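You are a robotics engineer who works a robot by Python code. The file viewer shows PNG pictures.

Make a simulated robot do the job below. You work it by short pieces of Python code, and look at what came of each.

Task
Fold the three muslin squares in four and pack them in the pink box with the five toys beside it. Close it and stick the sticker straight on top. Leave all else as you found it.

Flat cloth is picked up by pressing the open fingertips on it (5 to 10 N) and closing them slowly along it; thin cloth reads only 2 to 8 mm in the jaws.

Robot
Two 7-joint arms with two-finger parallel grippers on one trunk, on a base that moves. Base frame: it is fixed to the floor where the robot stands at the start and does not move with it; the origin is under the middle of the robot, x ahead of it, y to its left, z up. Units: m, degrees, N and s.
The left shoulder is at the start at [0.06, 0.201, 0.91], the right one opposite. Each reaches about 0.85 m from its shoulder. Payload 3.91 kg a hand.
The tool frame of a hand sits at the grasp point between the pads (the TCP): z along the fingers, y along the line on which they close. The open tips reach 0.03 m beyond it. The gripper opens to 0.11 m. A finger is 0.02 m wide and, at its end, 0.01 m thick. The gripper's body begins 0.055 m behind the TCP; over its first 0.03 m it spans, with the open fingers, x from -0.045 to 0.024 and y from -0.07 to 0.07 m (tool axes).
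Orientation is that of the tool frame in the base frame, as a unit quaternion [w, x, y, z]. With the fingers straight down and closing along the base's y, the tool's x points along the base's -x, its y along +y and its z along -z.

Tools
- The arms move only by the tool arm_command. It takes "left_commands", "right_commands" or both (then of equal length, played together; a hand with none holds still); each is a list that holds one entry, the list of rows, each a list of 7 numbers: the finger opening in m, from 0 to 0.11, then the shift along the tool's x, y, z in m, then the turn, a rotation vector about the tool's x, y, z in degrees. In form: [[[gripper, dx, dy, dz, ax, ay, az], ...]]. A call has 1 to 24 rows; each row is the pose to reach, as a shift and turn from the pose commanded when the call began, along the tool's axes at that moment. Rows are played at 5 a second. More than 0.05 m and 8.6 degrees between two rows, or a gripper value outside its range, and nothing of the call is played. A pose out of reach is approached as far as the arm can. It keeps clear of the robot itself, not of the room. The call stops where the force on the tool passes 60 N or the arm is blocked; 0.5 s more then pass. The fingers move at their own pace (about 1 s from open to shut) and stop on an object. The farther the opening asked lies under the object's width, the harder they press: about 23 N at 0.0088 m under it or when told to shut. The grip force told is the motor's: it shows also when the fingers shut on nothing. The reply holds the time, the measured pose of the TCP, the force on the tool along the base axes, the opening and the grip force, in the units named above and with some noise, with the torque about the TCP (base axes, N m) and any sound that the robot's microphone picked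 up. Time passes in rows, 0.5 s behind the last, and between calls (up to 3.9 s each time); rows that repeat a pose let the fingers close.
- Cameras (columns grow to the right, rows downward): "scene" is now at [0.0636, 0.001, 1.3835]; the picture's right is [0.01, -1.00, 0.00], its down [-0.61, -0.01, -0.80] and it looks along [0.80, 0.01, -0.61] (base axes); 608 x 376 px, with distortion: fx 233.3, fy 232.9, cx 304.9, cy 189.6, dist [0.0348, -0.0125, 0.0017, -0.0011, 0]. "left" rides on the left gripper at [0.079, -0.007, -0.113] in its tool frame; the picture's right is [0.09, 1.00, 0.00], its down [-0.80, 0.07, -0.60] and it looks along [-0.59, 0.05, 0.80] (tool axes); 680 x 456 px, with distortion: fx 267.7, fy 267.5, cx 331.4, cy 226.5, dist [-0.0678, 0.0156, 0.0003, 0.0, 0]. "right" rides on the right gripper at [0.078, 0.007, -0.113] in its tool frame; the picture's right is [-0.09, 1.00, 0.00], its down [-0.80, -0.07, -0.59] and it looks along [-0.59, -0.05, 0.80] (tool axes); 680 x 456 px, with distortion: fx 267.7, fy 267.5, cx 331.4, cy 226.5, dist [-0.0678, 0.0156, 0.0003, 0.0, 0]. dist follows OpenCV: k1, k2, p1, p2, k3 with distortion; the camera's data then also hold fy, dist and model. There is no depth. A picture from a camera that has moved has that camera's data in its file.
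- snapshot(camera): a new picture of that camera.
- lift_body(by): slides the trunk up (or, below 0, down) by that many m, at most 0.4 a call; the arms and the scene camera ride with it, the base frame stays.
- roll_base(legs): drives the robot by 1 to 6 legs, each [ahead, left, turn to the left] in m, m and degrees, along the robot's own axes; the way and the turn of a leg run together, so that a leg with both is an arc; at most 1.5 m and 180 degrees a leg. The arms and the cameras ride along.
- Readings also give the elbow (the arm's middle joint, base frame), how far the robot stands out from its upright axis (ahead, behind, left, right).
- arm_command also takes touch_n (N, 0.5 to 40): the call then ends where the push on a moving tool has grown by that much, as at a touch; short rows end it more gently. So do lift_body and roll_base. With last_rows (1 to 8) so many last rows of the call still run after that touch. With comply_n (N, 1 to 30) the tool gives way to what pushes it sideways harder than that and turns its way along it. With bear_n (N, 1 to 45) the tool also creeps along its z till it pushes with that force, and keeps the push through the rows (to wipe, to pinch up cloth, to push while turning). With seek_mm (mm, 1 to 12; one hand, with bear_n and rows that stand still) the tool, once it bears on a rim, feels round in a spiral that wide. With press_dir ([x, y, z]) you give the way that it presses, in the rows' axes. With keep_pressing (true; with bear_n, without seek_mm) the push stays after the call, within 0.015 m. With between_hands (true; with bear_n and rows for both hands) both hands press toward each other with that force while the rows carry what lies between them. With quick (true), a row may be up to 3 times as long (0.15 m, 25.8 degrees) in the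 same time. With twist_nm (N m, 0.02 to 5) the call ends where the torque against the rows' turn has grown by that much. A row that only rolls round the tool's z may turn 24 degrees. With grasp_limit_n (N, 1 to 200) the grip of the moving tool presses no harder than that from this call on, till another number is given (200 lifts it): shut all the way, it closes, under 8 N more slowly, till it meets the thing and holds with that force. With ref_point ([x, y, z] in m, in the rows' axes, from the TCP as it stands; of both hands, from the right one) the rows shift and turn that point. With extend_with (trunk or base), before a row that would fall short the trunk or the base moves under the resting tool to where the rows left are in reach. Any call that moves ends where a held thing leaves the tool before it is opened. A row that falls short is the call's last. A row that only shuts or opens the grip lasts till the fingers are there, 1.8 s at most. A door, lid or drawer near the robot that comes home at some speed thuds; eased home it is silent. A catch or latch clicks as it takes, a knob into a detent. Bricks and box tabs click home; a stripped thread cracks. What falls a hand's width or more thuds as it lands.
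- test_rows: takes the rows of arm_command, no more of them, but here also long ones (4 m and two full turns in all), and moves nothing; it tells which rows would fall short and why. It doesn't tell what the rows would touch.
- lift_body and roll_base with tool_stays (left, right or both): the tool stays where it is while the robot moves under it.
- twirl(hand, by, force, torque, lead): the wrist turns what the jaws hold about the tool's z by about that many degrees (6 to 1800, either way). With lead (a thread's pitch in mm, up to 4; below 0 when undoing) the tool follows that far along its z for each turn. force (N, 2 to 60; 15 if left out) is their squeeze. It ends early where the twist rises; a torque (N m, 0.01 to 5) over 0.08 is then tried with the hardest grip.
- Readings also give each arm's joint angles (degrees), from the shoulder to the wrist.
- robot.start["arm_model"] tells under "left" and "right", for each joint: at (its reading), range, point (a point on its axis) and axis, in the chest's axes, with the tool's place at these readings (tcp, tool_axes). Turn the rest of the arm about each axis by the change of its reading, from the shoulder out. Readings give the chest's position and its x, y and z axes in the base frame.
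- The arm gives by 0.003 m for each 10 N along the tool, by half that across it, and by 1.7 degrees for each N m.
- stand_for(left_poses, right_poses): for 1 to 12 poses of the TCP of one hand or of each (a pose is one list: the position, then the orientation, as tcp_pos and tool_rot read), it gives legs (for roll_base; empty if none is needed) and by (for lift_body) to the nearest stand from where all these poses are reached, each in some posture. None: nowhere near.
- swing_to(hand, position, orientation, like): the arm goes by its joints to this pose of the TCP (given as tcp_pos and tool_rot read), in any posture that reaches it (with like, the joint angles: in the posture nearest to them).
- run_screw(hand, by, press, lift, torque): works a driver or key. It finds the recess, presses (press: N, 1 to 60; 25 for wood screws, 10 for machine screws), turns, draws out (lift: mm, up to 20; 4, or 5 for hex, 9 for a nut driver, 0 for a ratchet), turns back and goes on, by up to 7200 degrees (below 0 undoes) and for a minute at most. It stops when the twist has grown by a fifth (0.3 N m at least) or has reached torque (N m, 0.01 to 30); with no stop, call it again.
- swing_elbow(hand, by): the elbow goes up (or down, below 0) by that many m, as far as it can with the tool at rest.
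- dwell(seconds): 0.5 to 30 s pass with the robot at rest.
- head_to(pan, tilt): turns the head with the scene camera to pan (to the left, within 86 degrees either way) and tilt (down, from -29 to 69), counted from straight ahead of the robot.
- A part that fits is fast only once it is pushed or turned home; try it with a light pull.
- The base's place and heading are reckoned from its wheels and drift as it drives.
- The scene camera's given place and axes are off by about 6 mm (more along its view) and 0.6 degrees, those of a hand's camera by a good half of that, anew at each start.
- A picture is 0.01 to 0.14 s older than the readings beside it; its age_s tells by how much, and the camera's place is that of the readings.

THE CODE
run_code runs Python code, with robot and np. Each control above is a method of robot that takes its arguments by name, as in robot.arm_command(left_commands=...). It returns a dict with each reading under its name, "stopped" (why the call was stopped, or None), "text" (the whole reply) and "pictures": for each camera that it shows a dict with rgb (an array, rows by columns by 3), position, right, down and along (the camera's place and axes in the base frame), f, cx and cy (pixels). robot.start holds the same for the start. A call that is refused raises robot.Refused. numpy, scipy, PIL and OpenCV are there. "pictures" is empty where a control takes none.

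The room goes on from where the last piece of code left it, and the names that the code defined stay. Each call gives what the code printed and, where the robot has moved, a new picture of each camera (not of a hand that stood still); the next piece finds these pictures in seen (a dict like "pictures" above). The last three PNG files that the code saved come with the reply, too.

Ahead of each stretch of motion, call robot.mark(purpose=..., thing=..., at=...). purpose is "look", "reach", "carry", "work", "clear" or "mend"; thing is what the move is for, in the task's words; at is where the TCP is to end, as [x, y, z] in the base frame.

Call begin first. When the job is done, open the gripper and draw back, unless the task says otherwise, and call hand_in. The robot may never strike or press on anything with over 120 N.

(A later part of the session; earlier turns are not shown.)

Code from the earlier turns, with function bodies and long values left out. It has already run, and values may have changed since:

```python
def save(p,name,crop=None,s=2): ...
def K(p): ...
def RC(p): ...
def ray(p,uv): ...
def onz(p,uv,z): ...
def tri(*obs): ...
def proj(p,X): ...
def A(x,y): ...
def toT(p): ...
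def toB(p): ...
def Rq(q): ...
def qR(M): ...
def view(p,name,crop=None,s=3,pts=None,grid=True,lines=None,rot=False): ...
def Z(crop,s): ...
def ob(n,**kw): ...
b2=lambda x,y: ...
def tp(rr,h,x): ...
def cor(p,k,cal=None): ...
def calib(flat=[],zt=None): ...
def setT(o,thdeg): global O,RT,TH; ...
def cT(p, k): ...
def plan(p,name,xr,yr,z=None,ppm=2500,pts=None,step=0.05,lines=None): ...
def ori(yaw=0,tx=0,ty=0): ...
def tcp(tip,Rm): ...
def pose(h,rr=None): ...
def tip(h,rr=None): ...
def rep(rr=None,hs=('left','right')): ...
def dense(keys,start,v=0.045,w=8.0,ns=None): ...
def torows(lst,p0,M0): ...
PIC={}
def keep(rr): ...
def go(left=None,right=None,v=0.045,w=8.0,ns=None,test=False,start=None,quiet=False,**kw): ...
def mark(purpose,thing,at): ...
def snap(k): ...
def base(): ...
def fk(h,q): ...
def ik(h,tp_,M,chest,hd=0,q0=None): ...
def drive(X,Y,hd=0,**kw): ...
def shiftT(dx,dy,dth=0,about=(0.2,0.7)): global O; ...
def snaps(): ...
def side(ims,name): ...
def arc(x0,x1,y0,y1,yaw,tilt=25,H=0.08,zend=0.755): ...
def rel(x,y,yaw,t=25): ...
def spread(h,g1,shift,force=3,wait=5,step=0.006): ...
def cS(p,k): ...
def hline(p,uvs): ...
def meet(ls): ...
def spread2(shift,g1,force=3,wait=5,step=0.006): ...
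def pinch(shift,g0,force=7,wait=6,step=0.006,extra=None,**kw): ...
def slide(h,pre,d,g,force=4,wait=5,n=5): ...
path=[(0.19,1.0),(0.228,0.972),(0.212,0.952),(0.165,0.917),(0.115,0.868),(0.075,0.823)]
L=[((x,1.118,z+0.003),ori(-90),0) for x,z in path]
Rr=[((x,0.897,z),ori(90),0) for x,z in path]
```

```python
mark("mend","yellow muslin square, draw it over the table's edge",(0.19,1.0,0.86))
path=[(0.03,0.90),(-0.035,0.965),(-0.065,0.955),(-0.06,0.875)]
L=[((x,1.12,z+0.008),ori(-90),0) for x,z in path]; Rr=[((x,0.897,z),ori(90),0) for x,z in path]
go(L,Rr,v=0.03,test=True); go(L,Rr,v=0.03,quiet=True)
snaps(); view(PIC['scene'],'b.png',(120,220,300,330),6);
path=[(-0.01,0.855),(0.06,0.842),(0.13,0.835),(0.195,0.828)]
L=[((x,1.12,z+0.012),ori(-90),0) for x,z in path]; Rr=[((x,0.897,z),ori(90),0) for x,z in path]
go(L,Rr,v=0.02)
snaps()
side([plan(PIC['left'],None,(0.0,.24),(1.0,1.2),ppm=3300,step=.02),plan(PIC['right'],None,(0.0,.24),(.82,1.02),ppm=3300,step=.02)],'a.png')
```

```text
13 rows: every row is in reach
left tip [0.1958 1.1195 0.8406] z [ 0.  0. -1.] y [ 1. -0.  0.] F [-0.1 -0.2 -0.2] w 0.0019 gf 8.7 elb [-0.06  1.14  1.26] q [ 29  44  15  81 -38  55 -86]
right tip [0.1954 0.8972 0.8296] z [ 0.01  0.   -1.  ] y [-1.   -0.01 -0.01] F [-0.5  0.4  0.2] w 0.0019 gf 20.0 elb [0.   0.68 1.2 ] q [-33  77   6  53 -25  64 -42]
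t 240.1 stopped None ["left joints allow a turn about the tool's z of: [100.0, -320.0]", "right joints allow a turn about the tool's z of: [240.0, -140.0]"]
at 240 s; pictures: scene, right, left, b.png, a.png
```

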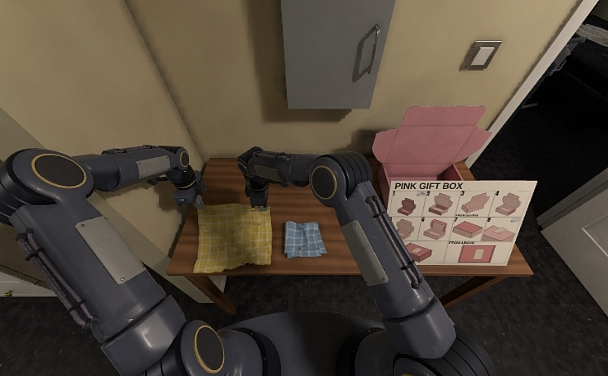

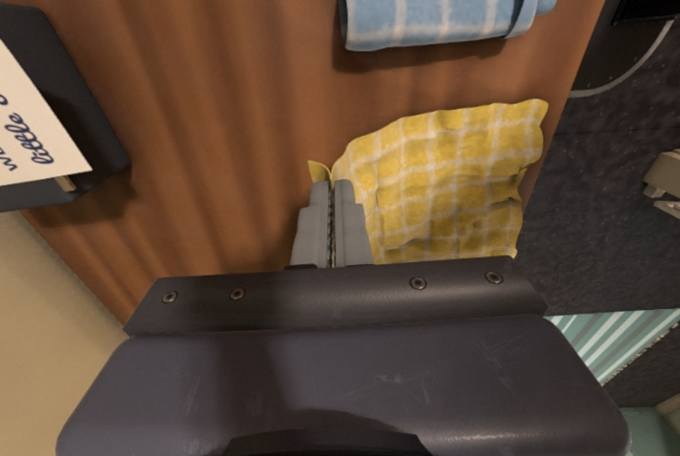

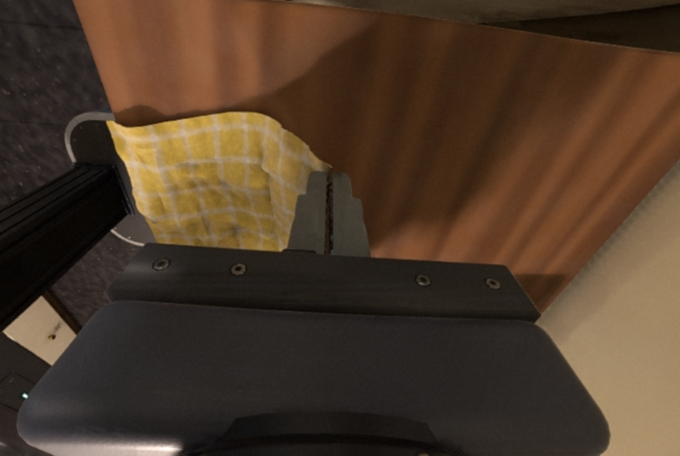

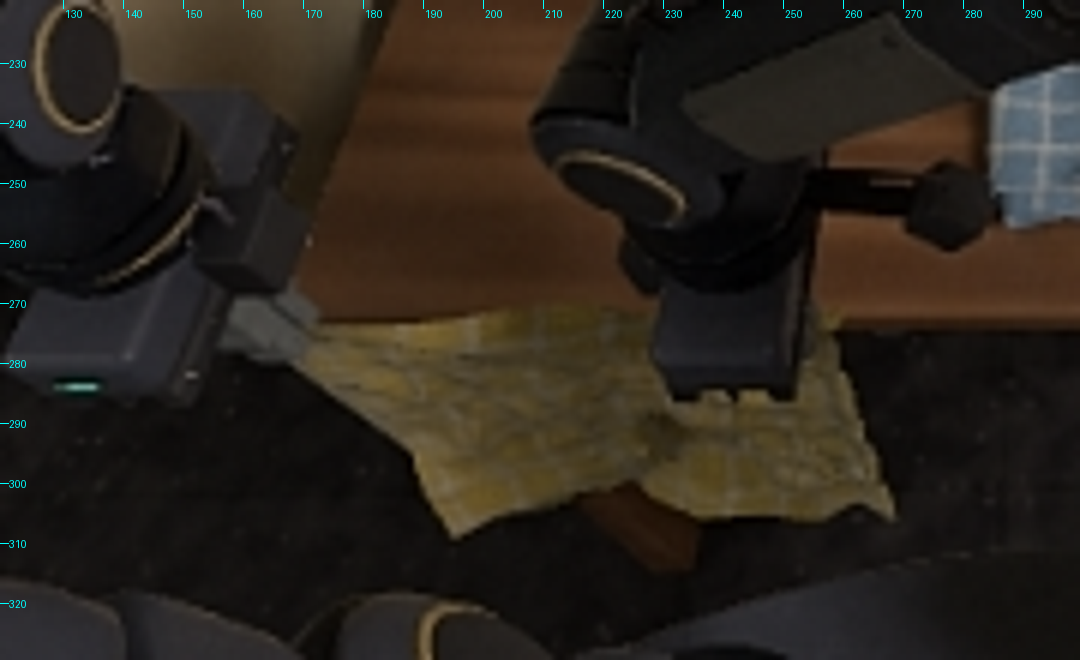

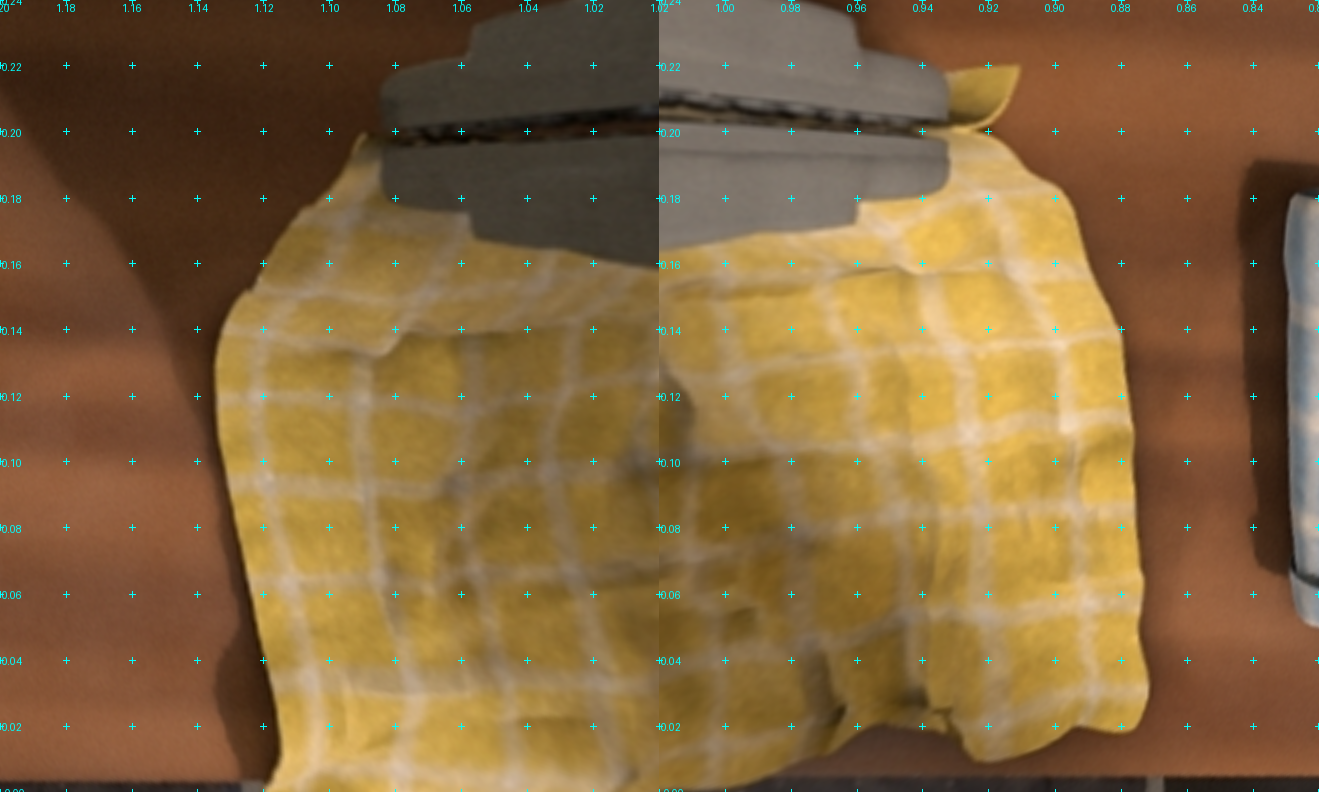

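```python
mark("work","yellow muslin square, first fold",(0.10,1.0,0.785))
L=[((0.258,1.122,0.838),ori(-90),0),((0.23,1.122,0.84),ori(-90),0),((0.195,1.122,0.838),ori(-90),0)]
Rr=[((0.235,0.90,0.826),ori(90),0),((0.215,0.90,0.826),ori(90),0),((0.19,0.90,0.824),ori(90),0)]
go(L,Rr,v=0.016)
snaps()
side([plan(PIC['left'],None,(0.0,.24),(1.0,1.2),ppm=3300,step=.02),plan(PIC['right'],None,(0.0,.24),(.82,1.02),ppm=3300,step=.02)],'a.png')
plan(PIC['scene'],'b.png',(-0.02,.28),(.84,1.2),ppm=2700,step=.02);
```

```text
left tip [0.1949 1.122  0.8376] z [ 0.  0. -1.] y [ 1. -0.  0.] F [0.2 0.1 0. ] w 0.0019 gf 9.0 elb [-0.06  1.14  1.26] q [ 29  44  15  81 -37  54 -86]
right tip [0.1904 0.9003 0.8236] z [-0. -0. -1.] y [-1.  0.  0.] F [ 0.1  0.4 -0.3] w 0.0019 gf 19.4 elb [0.   0.69 1.2 ] q [-34  78   6  53 -25  64 -41]
t 242.4 stopped None ["left joints allow a turn about the tool's z of: [100.0, -320.0]", "right joints allow a turn about the tool's z of: [240.0, -140.0]"]
at 242 s; pictures: scene, right, left, a.png, b.png
```

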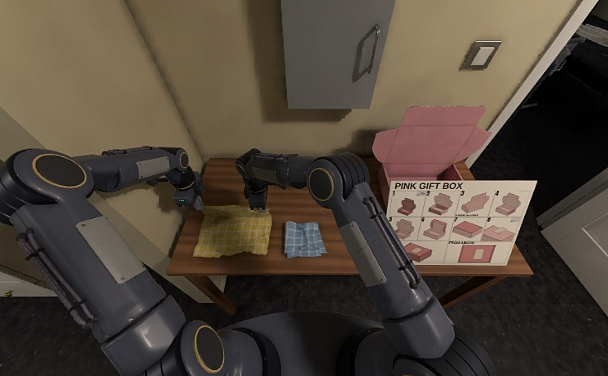

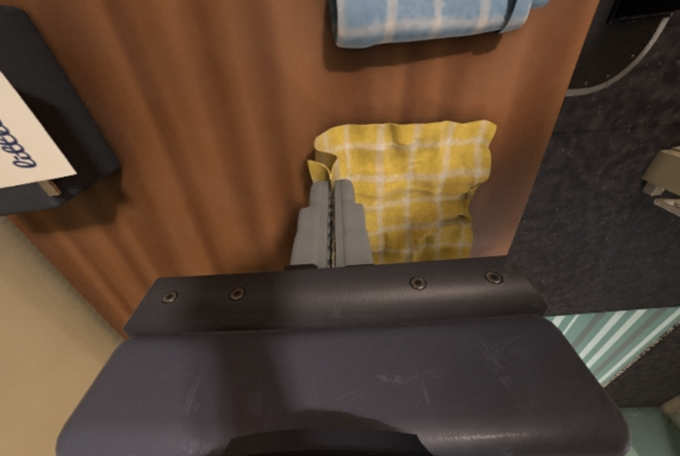

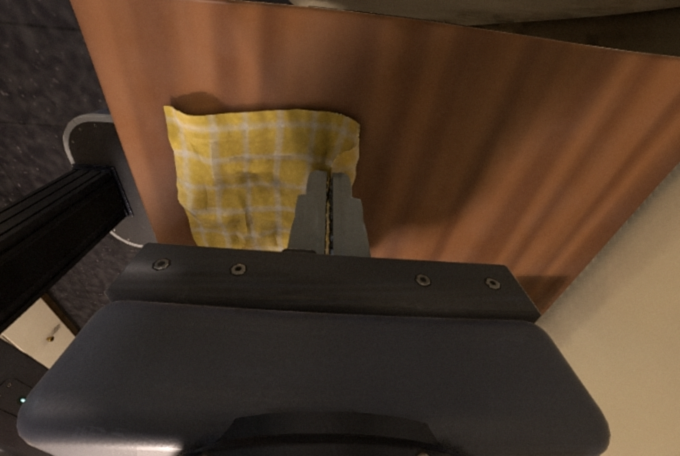

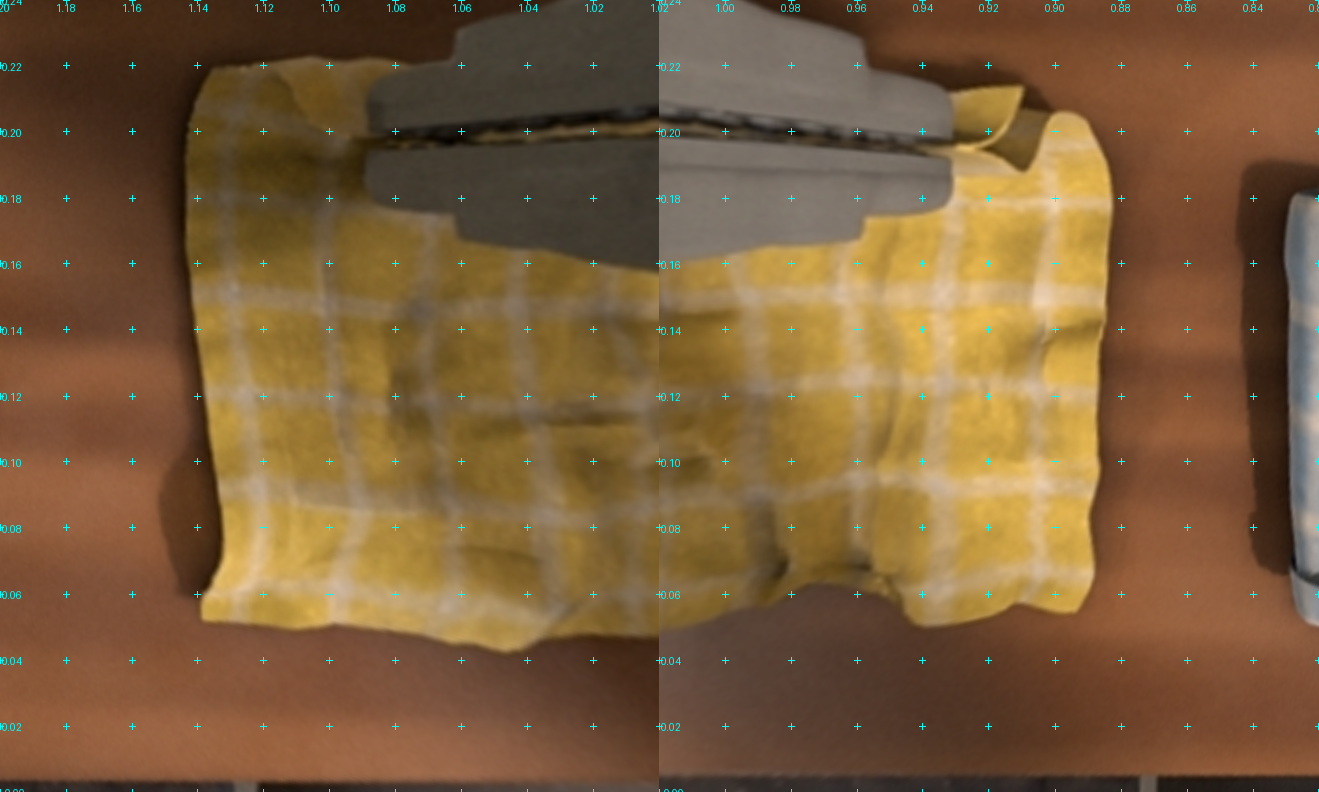

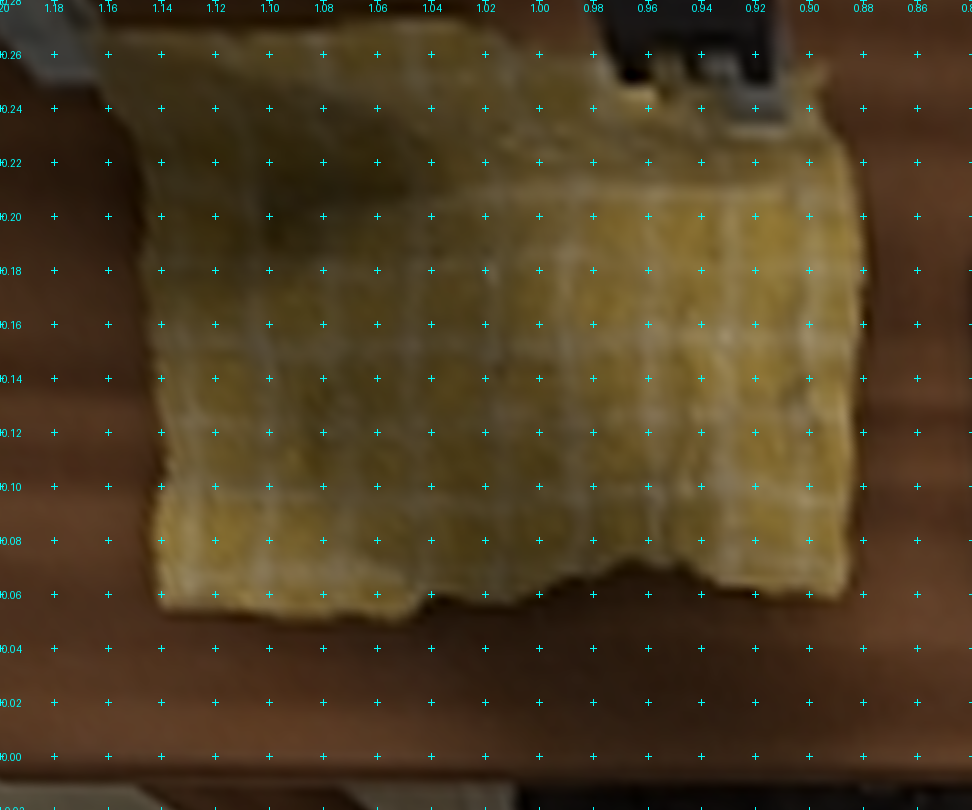

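```python
L=[((0.155,1.123,0.822),ori(-90,5),0),((0.11,1.124,0.787),ori(-90,11),0),((0.079,1.125,0.756),ori(-90,15),0)]
Rr=[((0.16,0.903,0.812),ori(90,5),0),((0.12,0.904,0.783),ori(90,11),0),((0.094,0.905,0.755),ori(90,15),0)]
go(L,Rr,v=0.018)
snaps()
side([plan(PIC['left'],None,(0.0,.24),(1.0,1.2),ppm=3300,step=.02,z=.746),plan(PIC['right'],None,(0.0,.24),(.82,1.02),ppm=3300,step=.02,z=.746)],'a.png')
```

```text
left tip [0.0782 1.1255 0.7561] z [ 0.26 -0.   -0.97] y [0.97 0.   0.26] F [-0.2  0.1 -0.3] w 0.0019 gf 8.2 elb [-0.08  1.13  1.28] q [ 28  39  -8 116 -58   4 -68]
right tip [0.0936 0.9047 0.7553] z [ 0.26 -0.   -0.97] y [-0.97 -0.01 -0.26] F [-0.9  0.3  0.2] w 0.0019 gf 19.3 elb [-0.07  0.75  1.24] q [-52  75  -8  85 -35  29 -12]
t 244.8 stopped None ["left joints allow a turn about the tool's z of: [120.0, -360.0]", "right joints allow a turn about the tool's z of: [250.0, -180.0]"]
at 245 s; pictures: scene, right, left, a.png
```

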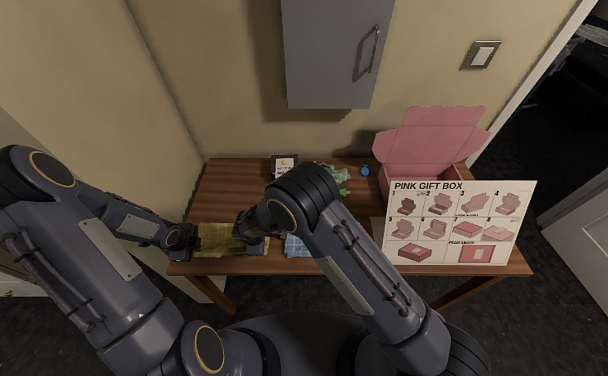

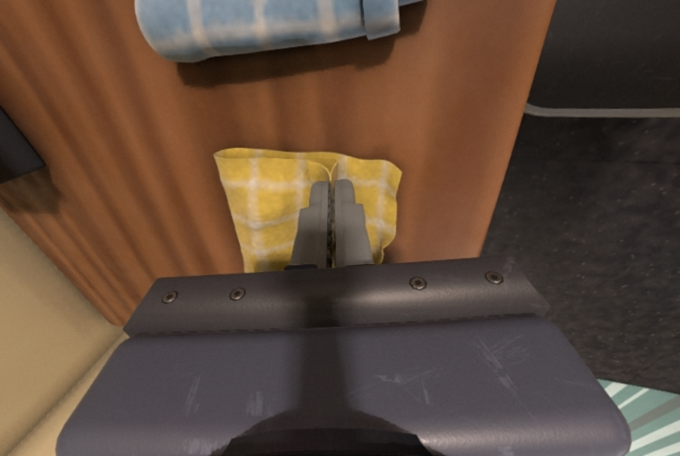

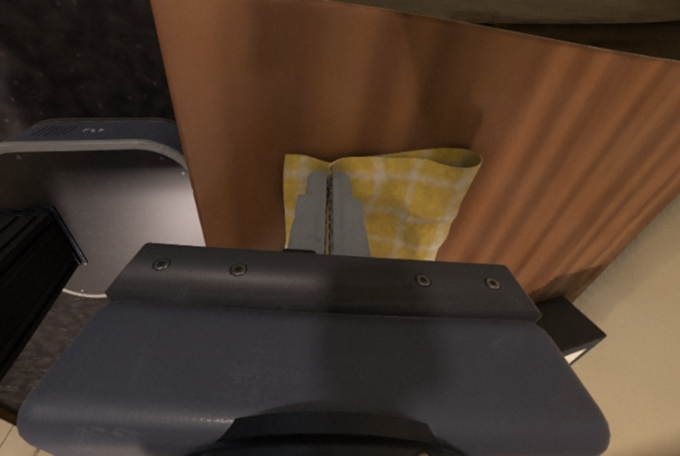

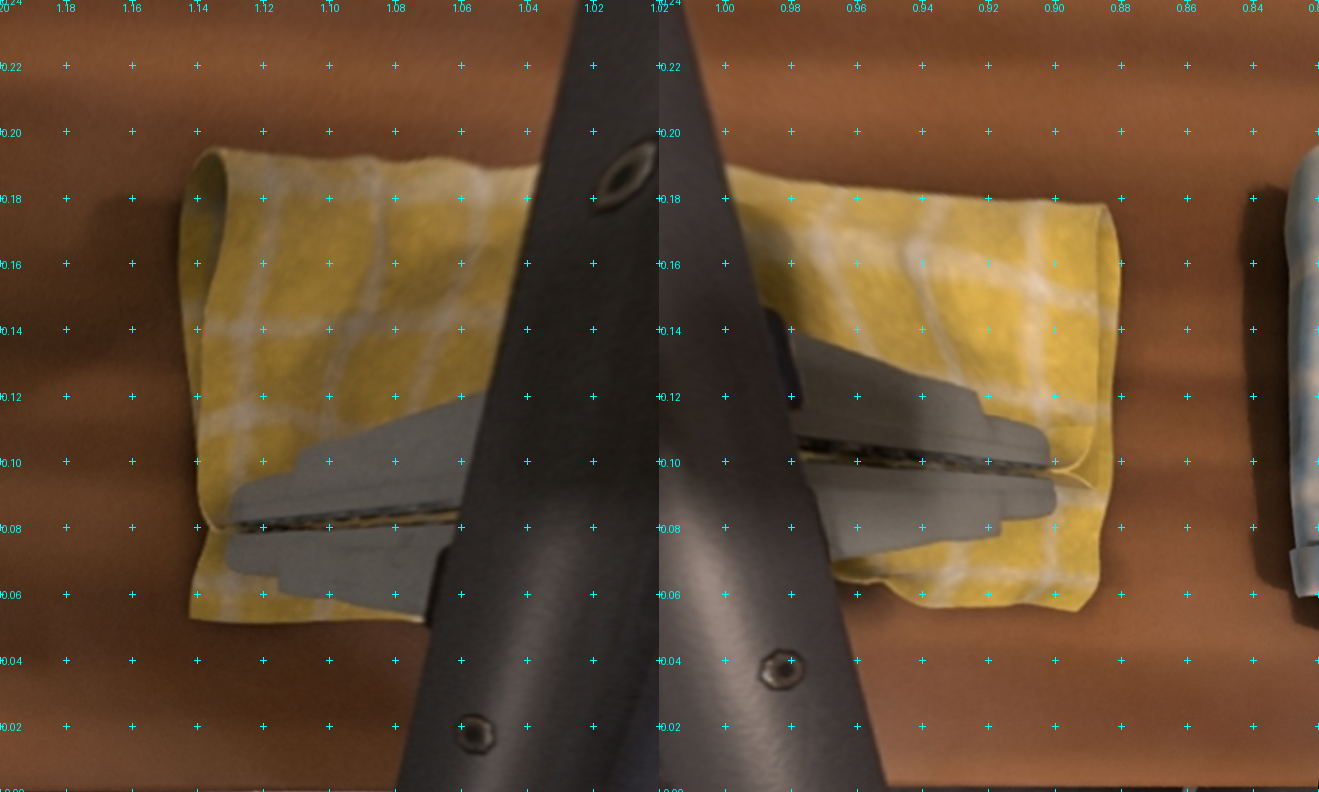

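```python
mark("clear","yellow muslin square, first fold",(0.10,1.0,0.88))
def rel2(x,y,yaw):
    return [((x-0.011,y,0.759),ori(yaw,9),0.026),((x-0.012,y,0.759),ori(yaw,8),0.028),((x-0.046,y,0.764),ori(yaw,5),0.028),((x-0.04,y,0.79),ori(yaw,2),0.03)]
L=rel2(0.078,1.1255,-90)+[((0.11,1.11,0.85),ori(-45),0.048)]; Rr=rel2(0.0936,0.9047,90)+[((0.10,0.88,0.86),ori(45),0.048)]
go(L,Rr,v=[.02,.02,.012,.025,.04],ns=[3,2,0,0,0])
snaps()
side([plan(PIC['left'],None,(0.0,.24),(0.98,1.2),ppm=3300,step=.02,z=.746),plan(PIC['right'],None,(0.0,.24),(.82,1.04),ppm=3300,step=.02,z=.746)],'a.png')
```

```text
left tip [0.1109 1.109  0.8506] z [-0. -0. -1.] y [ 0.71  0.71 -0.  ] F [-0.3  0.1 -0.3] w 0.0478 gf 0.0 elb [-0.11  1.11  1.31] q [ 24  32   4 101 -31  44 -43]
right tip [0.0995 0.8798 0.8599] z [-0.  0. -1.] y [-0.71  0.71  0.01] F [-0.7  0.6 -0.2] w 0.0485 gf 0.1 elb [-0.06  0.69  1.29] q [-44  63  -4  80 -14  52   6]
t 249.1 stopped None ["left joints allow a turn about the tool's z of: [150.0, -280.0]", "right joints allow a turn about the tool's z of: [210.0, -200.0]"]
at 249 s; pictures: scene, right, left, a.png
```

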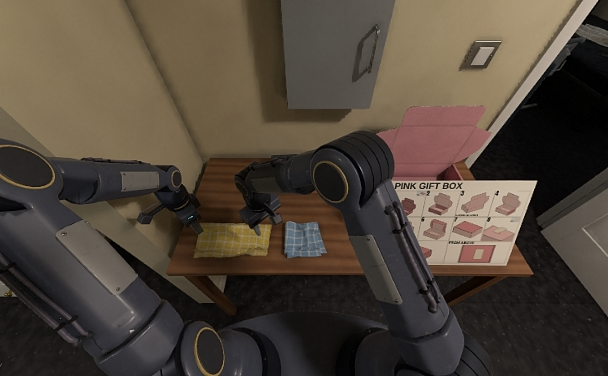

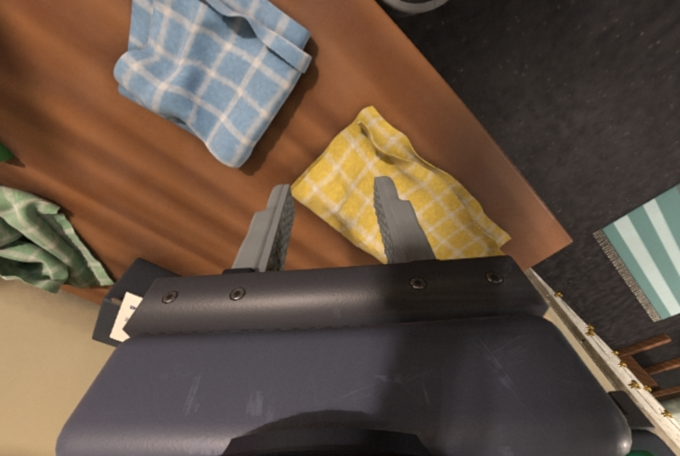

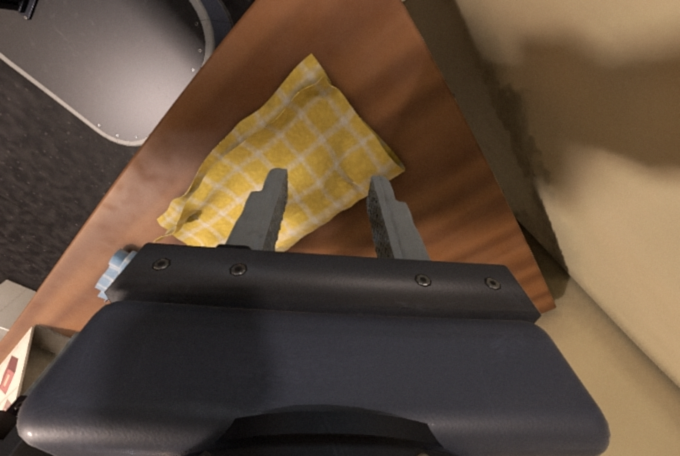

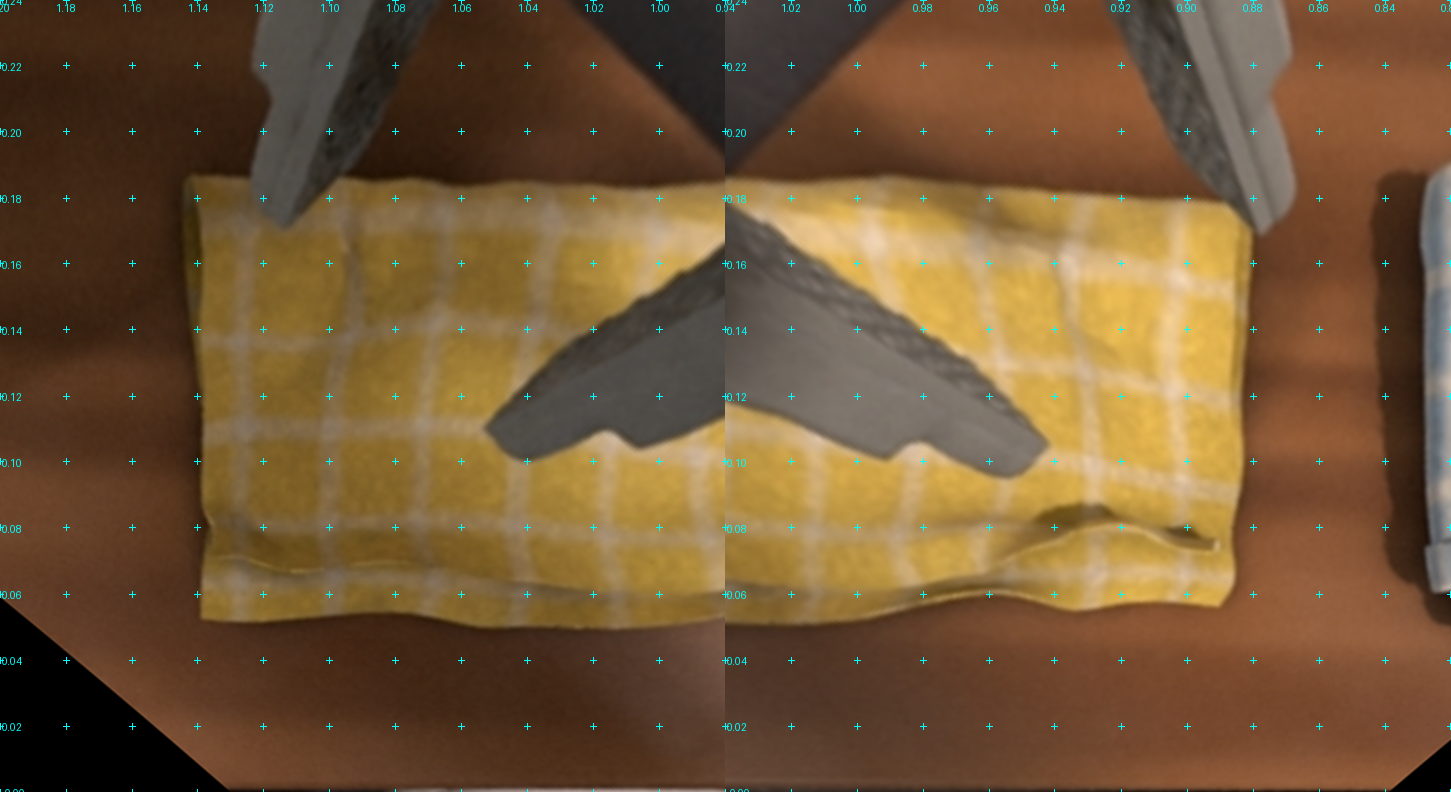

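```python
mark("reach","yellow muslin square, left end",(0.119,1.121,0.772))
L=[((0.116,1.118,0.82),ori(-18),0.048),((0.119,1.121,0.78),ori(0),0.048),((0.119,1.121,0.752),ori(0),0.048)]
Rr=[((0.17,0.80,0.83),ori(20),0.06),((0.204,0.766,0.78),ori(2),0.06),((0.205,0.765,0.746),ori(2),0.06)]
go(L,Rr,ns=[0,0,3])
snaps()
side([plan(PIC['left'],None,(0.03,.21),(1.03,1.2),ppm=4000,step=.02,z=.744),plan(PIC['right'],None,(0.08,.26),(.68,.85),ppm=4000,step=.02,z=.748)],'a.png')
```

```text
left tip [0.1183 1.1212 0.7517] z [ 0.  0. -1.] y [0.01 1.   0.  ] F [-0.5  0.4 -0.2] w 0.0478 gf 0.0 elb [-0.04  1.11  1.26] q [ 20  46  -9  97 -24  30  -6]
right tip [0.206  0.7654 0.746 ] z [ 0. -0. -1.] y [-0.03  1.   -0.  ] F [-0.5  0.4  0.2] w 0.0602 gf 0.1 elb [0.01 0.66 1.21] q [-30  75 -15  70  -5  44  26]
t 251.5 stopped None ["left joints allow a turn about the tool's z of: [190.0, -240.0]", "right joints allow a turn about the tool's z of: [180.0, -230.0]"]
at 251 s; pictures: scene, right, left, a.png
```

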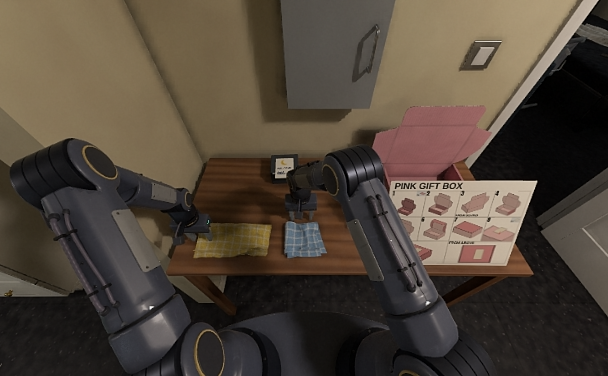

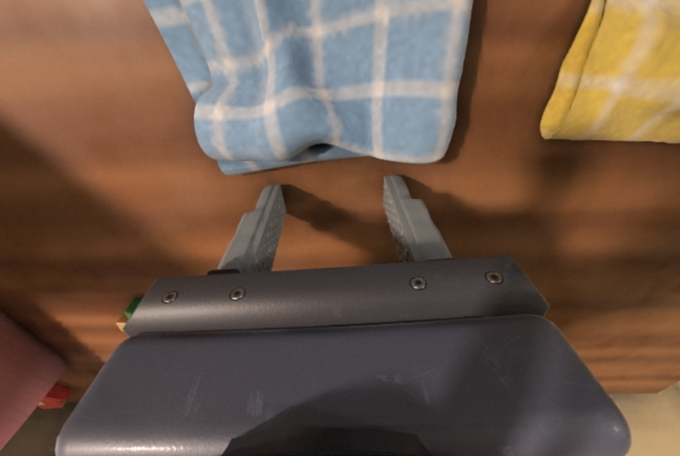

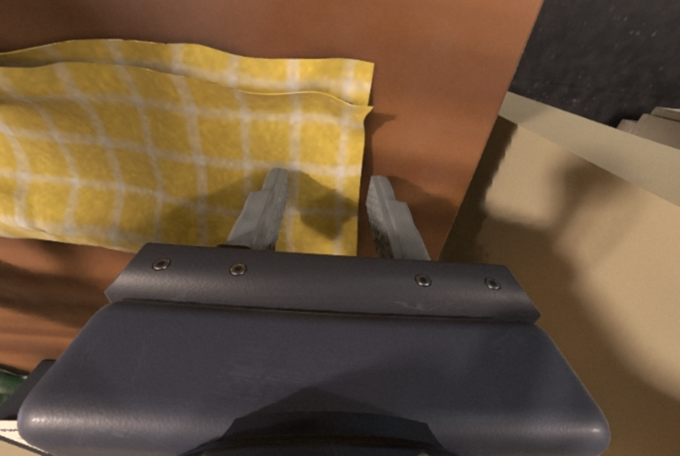

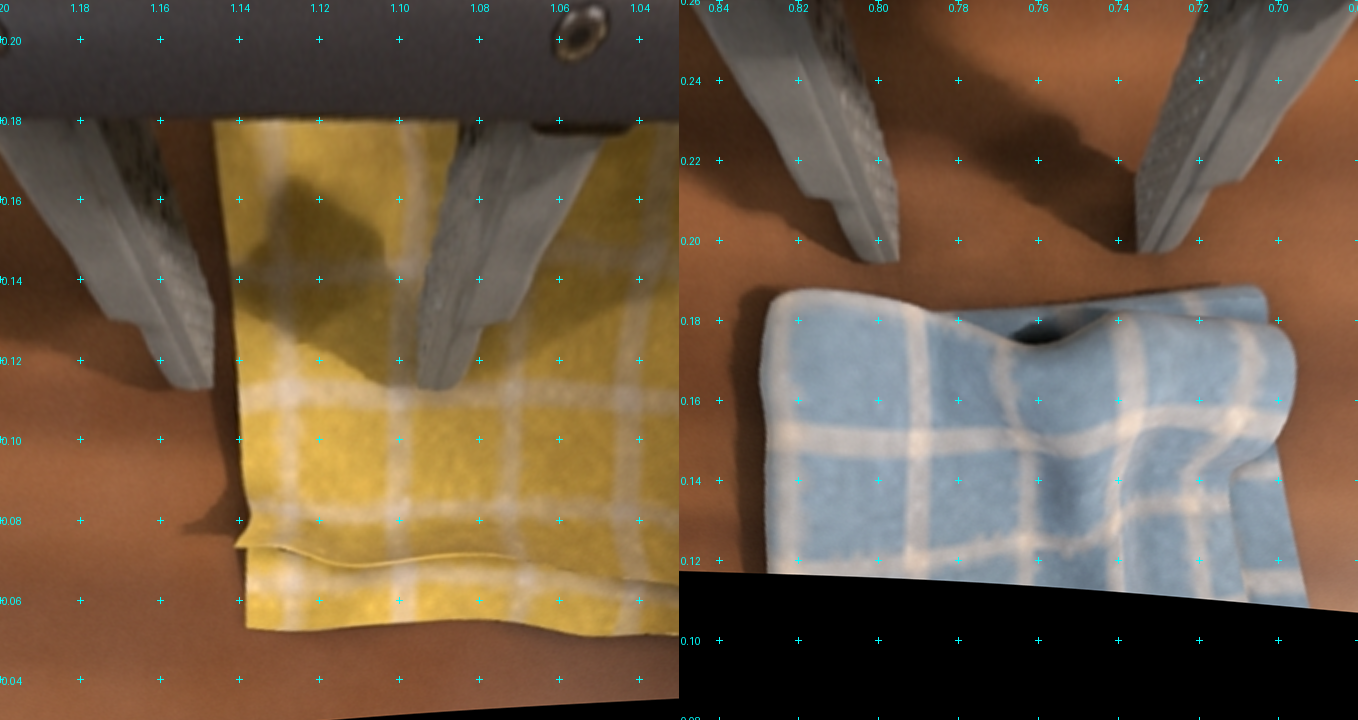

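```python
mark("work","folded blue square, slide it over the table's edge",(0.105,0.76,0.772))
M=ori(-2)
go(right=[((0.197,0.765,0.7428),ori(2),0.06),((0.15,0.763,0.7428),ori(-1),0.06),((0.104,0.762,0.7428),M,0.06),((0.112,0.762,0.76),M,0.06),((0.10,0.73,0.83),ori(5),0.07),((0.05,0.66,0.88),ori(20),0.09)],v=[.01,.012,.012,.02,.04,.04])
mark("work","yellow muslin square, pinch the left end",(0.119,1.098,0.772))
pinch({'left':(0.002,0.001,-0.004)},0.048,force=7,extra={'left':(0,-0.023,0)})
snaps()
view(PIC['left'],'b.png',(230,20,450,280),3.5);
plan(PIC['right'],'a.png',(-0.08,.14),(.64,.9),ppm=3600,step=.02,z=.745);
```

```text
right tip [0.0493 0.6586 0.8794] z [ 0.    0.01 -1.  ] y [-0.35  0.94  0.01] F [-0.4  0.3 -0.2] w 0.0902 gf 0.0 elb [-0.11  0.55  1.37] q [-35  36 -17 117 -15  36  12]
t 254.9 stopped None ["right joints allow a turn about the tool's z of: [230.0, -220.0]"]
left tip [0.1217 1.1    0.7416] z [ 0.  0. -1.] y [0. 1. 0.] F [0.4 1.5 8.5] w 0.0036 gf 5.8 elb [-0.03  1.09  1.25] q [ 17  49 -10  98 -24  28  -3]
t 258.2 stopped None ["left joints allow a turn about the tool's z of: [200.0, -240.0]"]
at 258 s; pictures: scene, right, left, b.png, a.png
```

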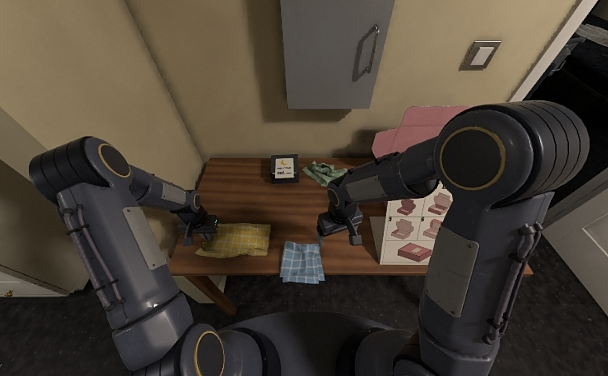

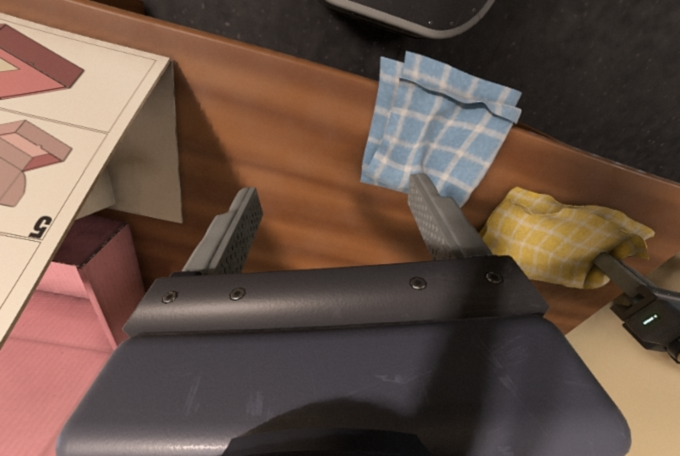

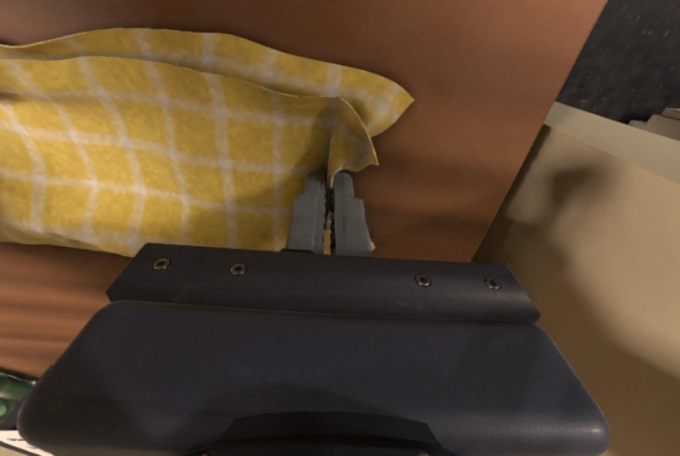

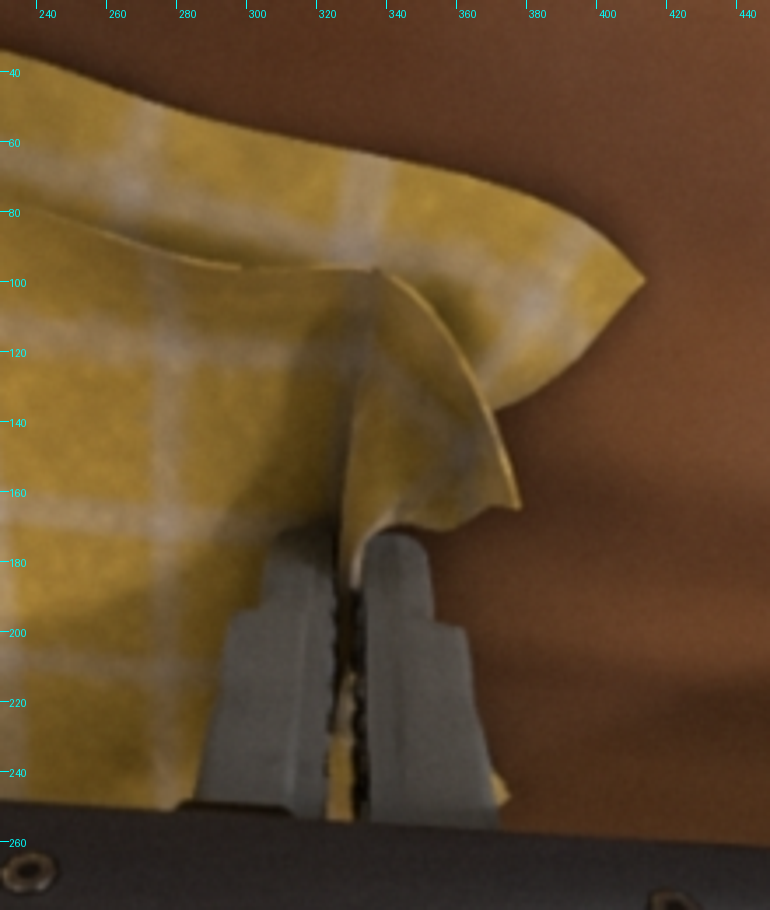

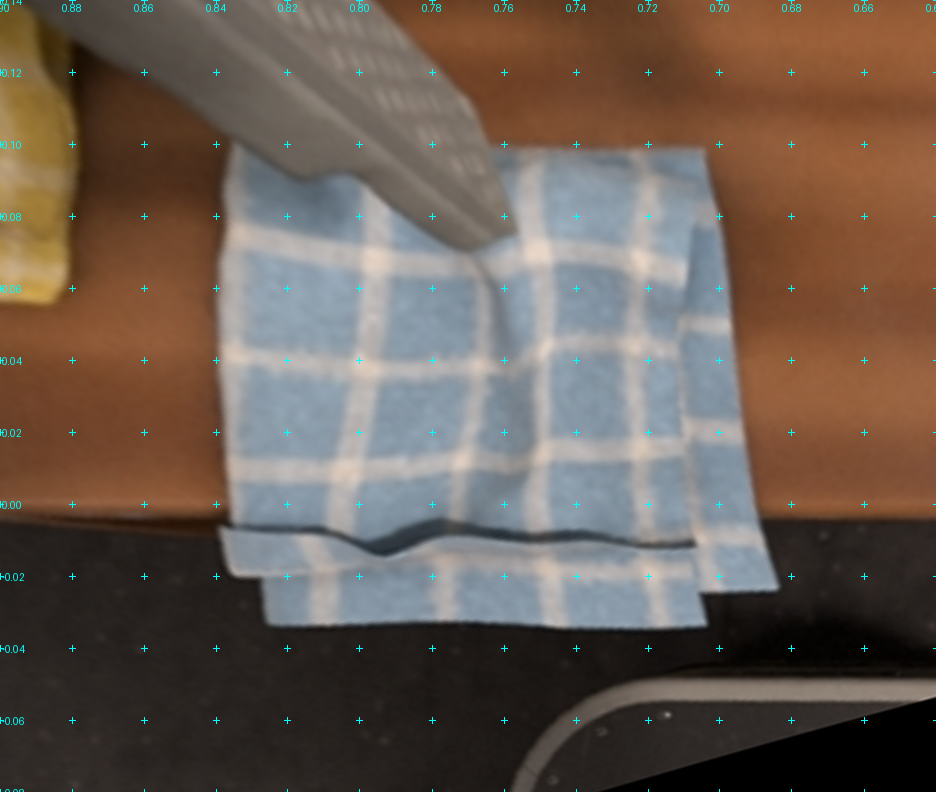

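```python
mark("work","yellow muslin square, second fold",(0.12,0.915,0.785))
L=[((0.1217,1.10,0.7465),ori(0),0),((0.1217,1.082,0.772),ori(0,0,1),0),((0.121,1.048,0.803),ori(0,0,5),0),((0.12,1.01,0.817),ori(0,0,10),0)]
go(L,v=0.02,ns=[3,0,0,0])
snaps()
view(PIC['scene'],'b.png',(190,190,300,270),9);
```

```text
left tip [0.1191 1.0088 0.8144] z [-0.    0.17 -0.99] y [-0.    0.99  0.17] F [ 0.4  0.4 -0.3] w 0.0034 gf 5.9 elb [-0.04  0.98  1.32] q [-12  44 -22 107 -29  33  21]
t 261.0 stopped None ["left joints allow a turn about the tool's z of: [220.0, -230.0]"]
at 261 s; pictures: scene, left, b.png
```

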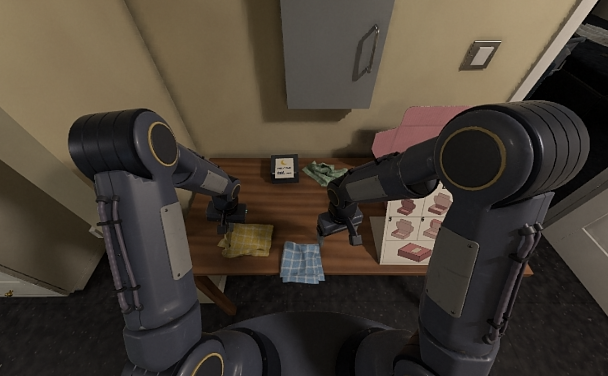

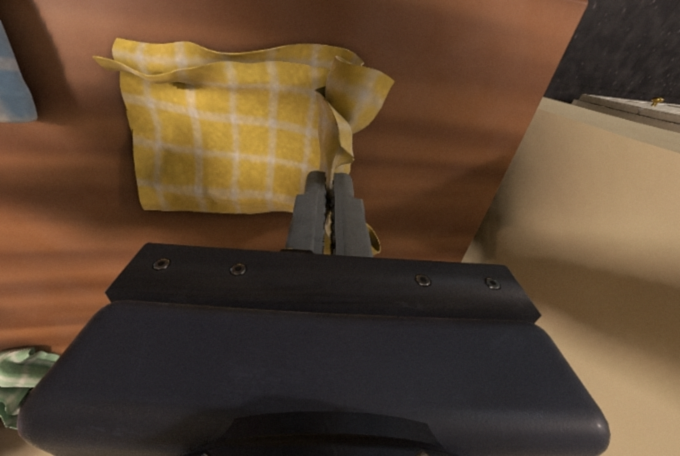

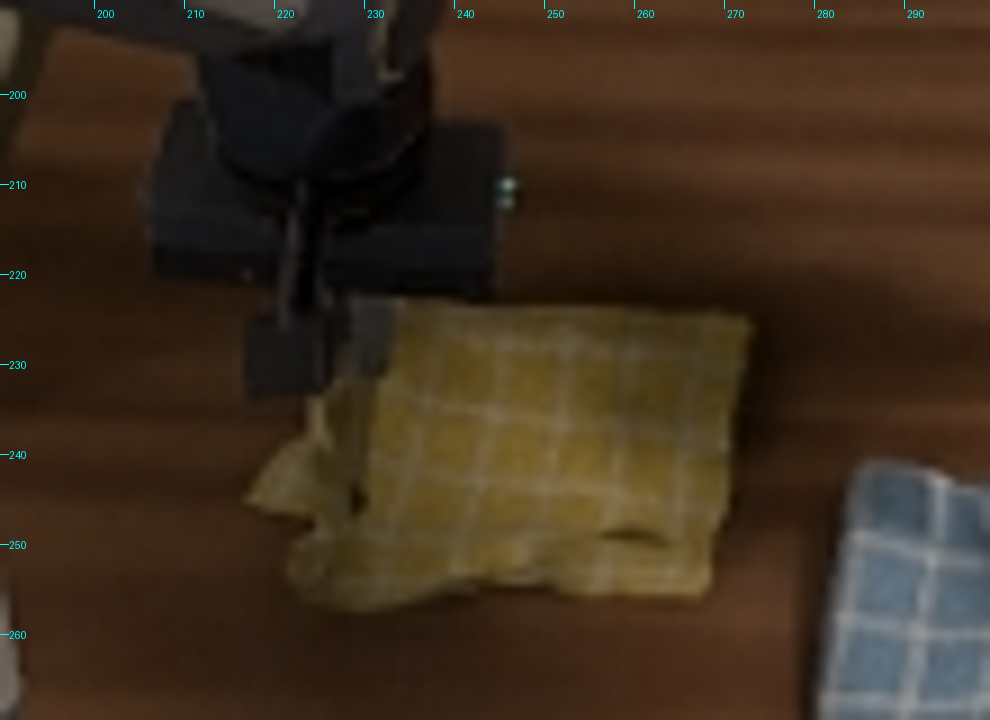

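```python
L=[((0.119,0.972,0.803),ori(-1,0,15),0),((0.118,0.94,0.78),ori(-2,0,20),0),((0.118,0.920,0.757),ori(-2,0,24),0)]
go(L,v=0.018)
snaps()
plan(PIC['left'],'a.png',(0.02,.22),(.84,1.06),ppm=4000,step=.02,z=.748);
```

```text
left tip [0.1182 0.9206 0.7563] z [-0.    0.41 -0.91] y [0.04 0.91 0.41] F [-0.   0.2  0.1] w 0.0031 gf 4.8 elb [-0.01  0.84  1.26] q [-32  66 -27 100 -30  35  43]
t 263.6 stopped None ["left joints allow a turn about the tool's z of: [240.0, -200.0]"]
at 264 s; pictures: scene, left, a.png
```

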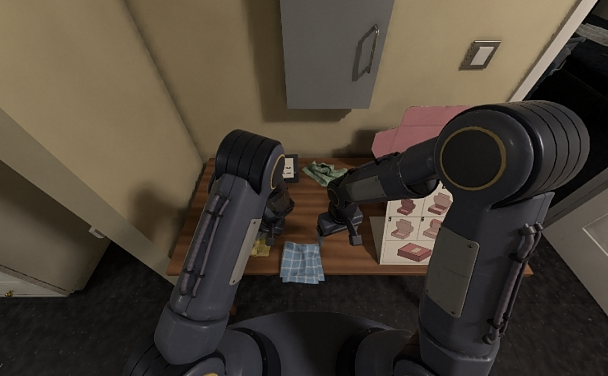

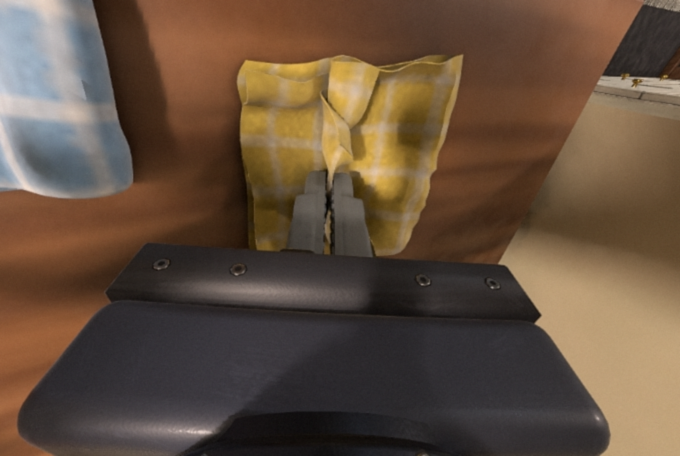

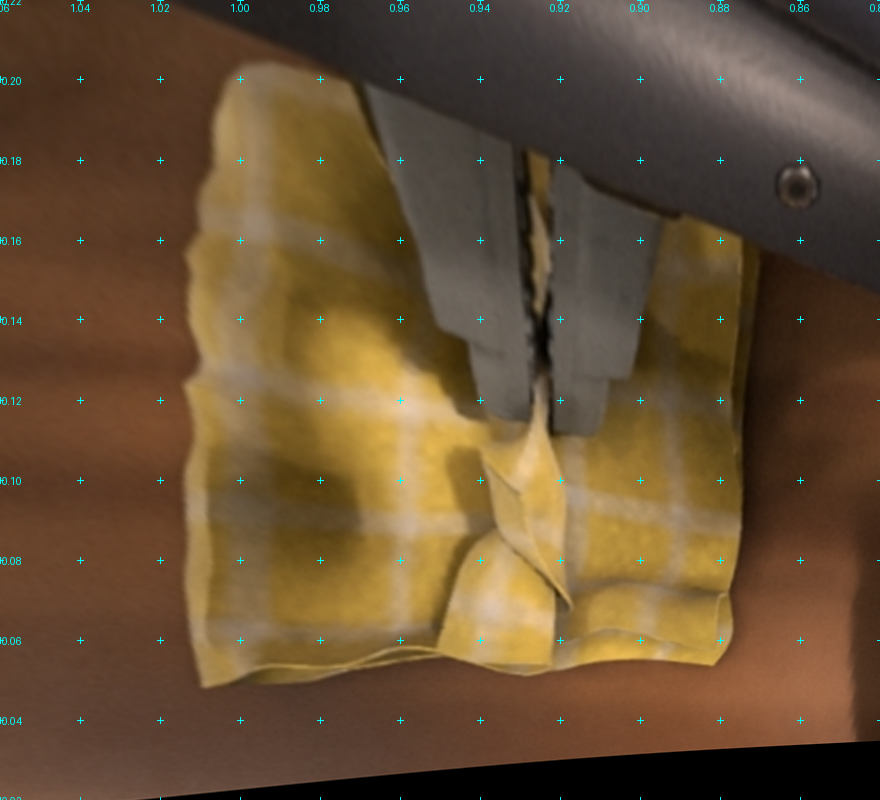

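```python
mark("clear","yellow muslin square, second fold",(0.13,0.94,0.87))
L=[((0.118,0.917,0.756),ori(-2,0,24),0),((0.117,0.907,0.761),ori(-2,0,16),0.026),((0.116,0.906,0.761),ori(-2,0,14),0.028),((0.108,0.868,0.766),ori(-2,0,12),0.028),((0.11,0.872,0.79),ori(-2,0,8),0.03),((0.13,0.94,0.84),ori(0),0.06)]
go(L,v=[.02,.02,.02,.012,.025,.04],ns=[1,3,2,0,0,0])
snaps()
plan(PIC['left'],'a.png',(0.02,.22),(.82,1.06),ppm=4000,step=.02,z=.748);
```

```text
left tip [0.1299 0.9407 0.8405] z [ 0. -0. -1.] y [ 0.  1. -0.] F [-0.2 -0.  -0.2] w 0.0598 gf 0.0 elb [-0.05  1.    1.32] q [ -9  40 -11 105 -21  38  18]
t 267.2 stopped None ["left joints allow a turn about the tool's z of: [220.0, -220.0]"]
at 267 s; pictures: scene, left, a.png
```

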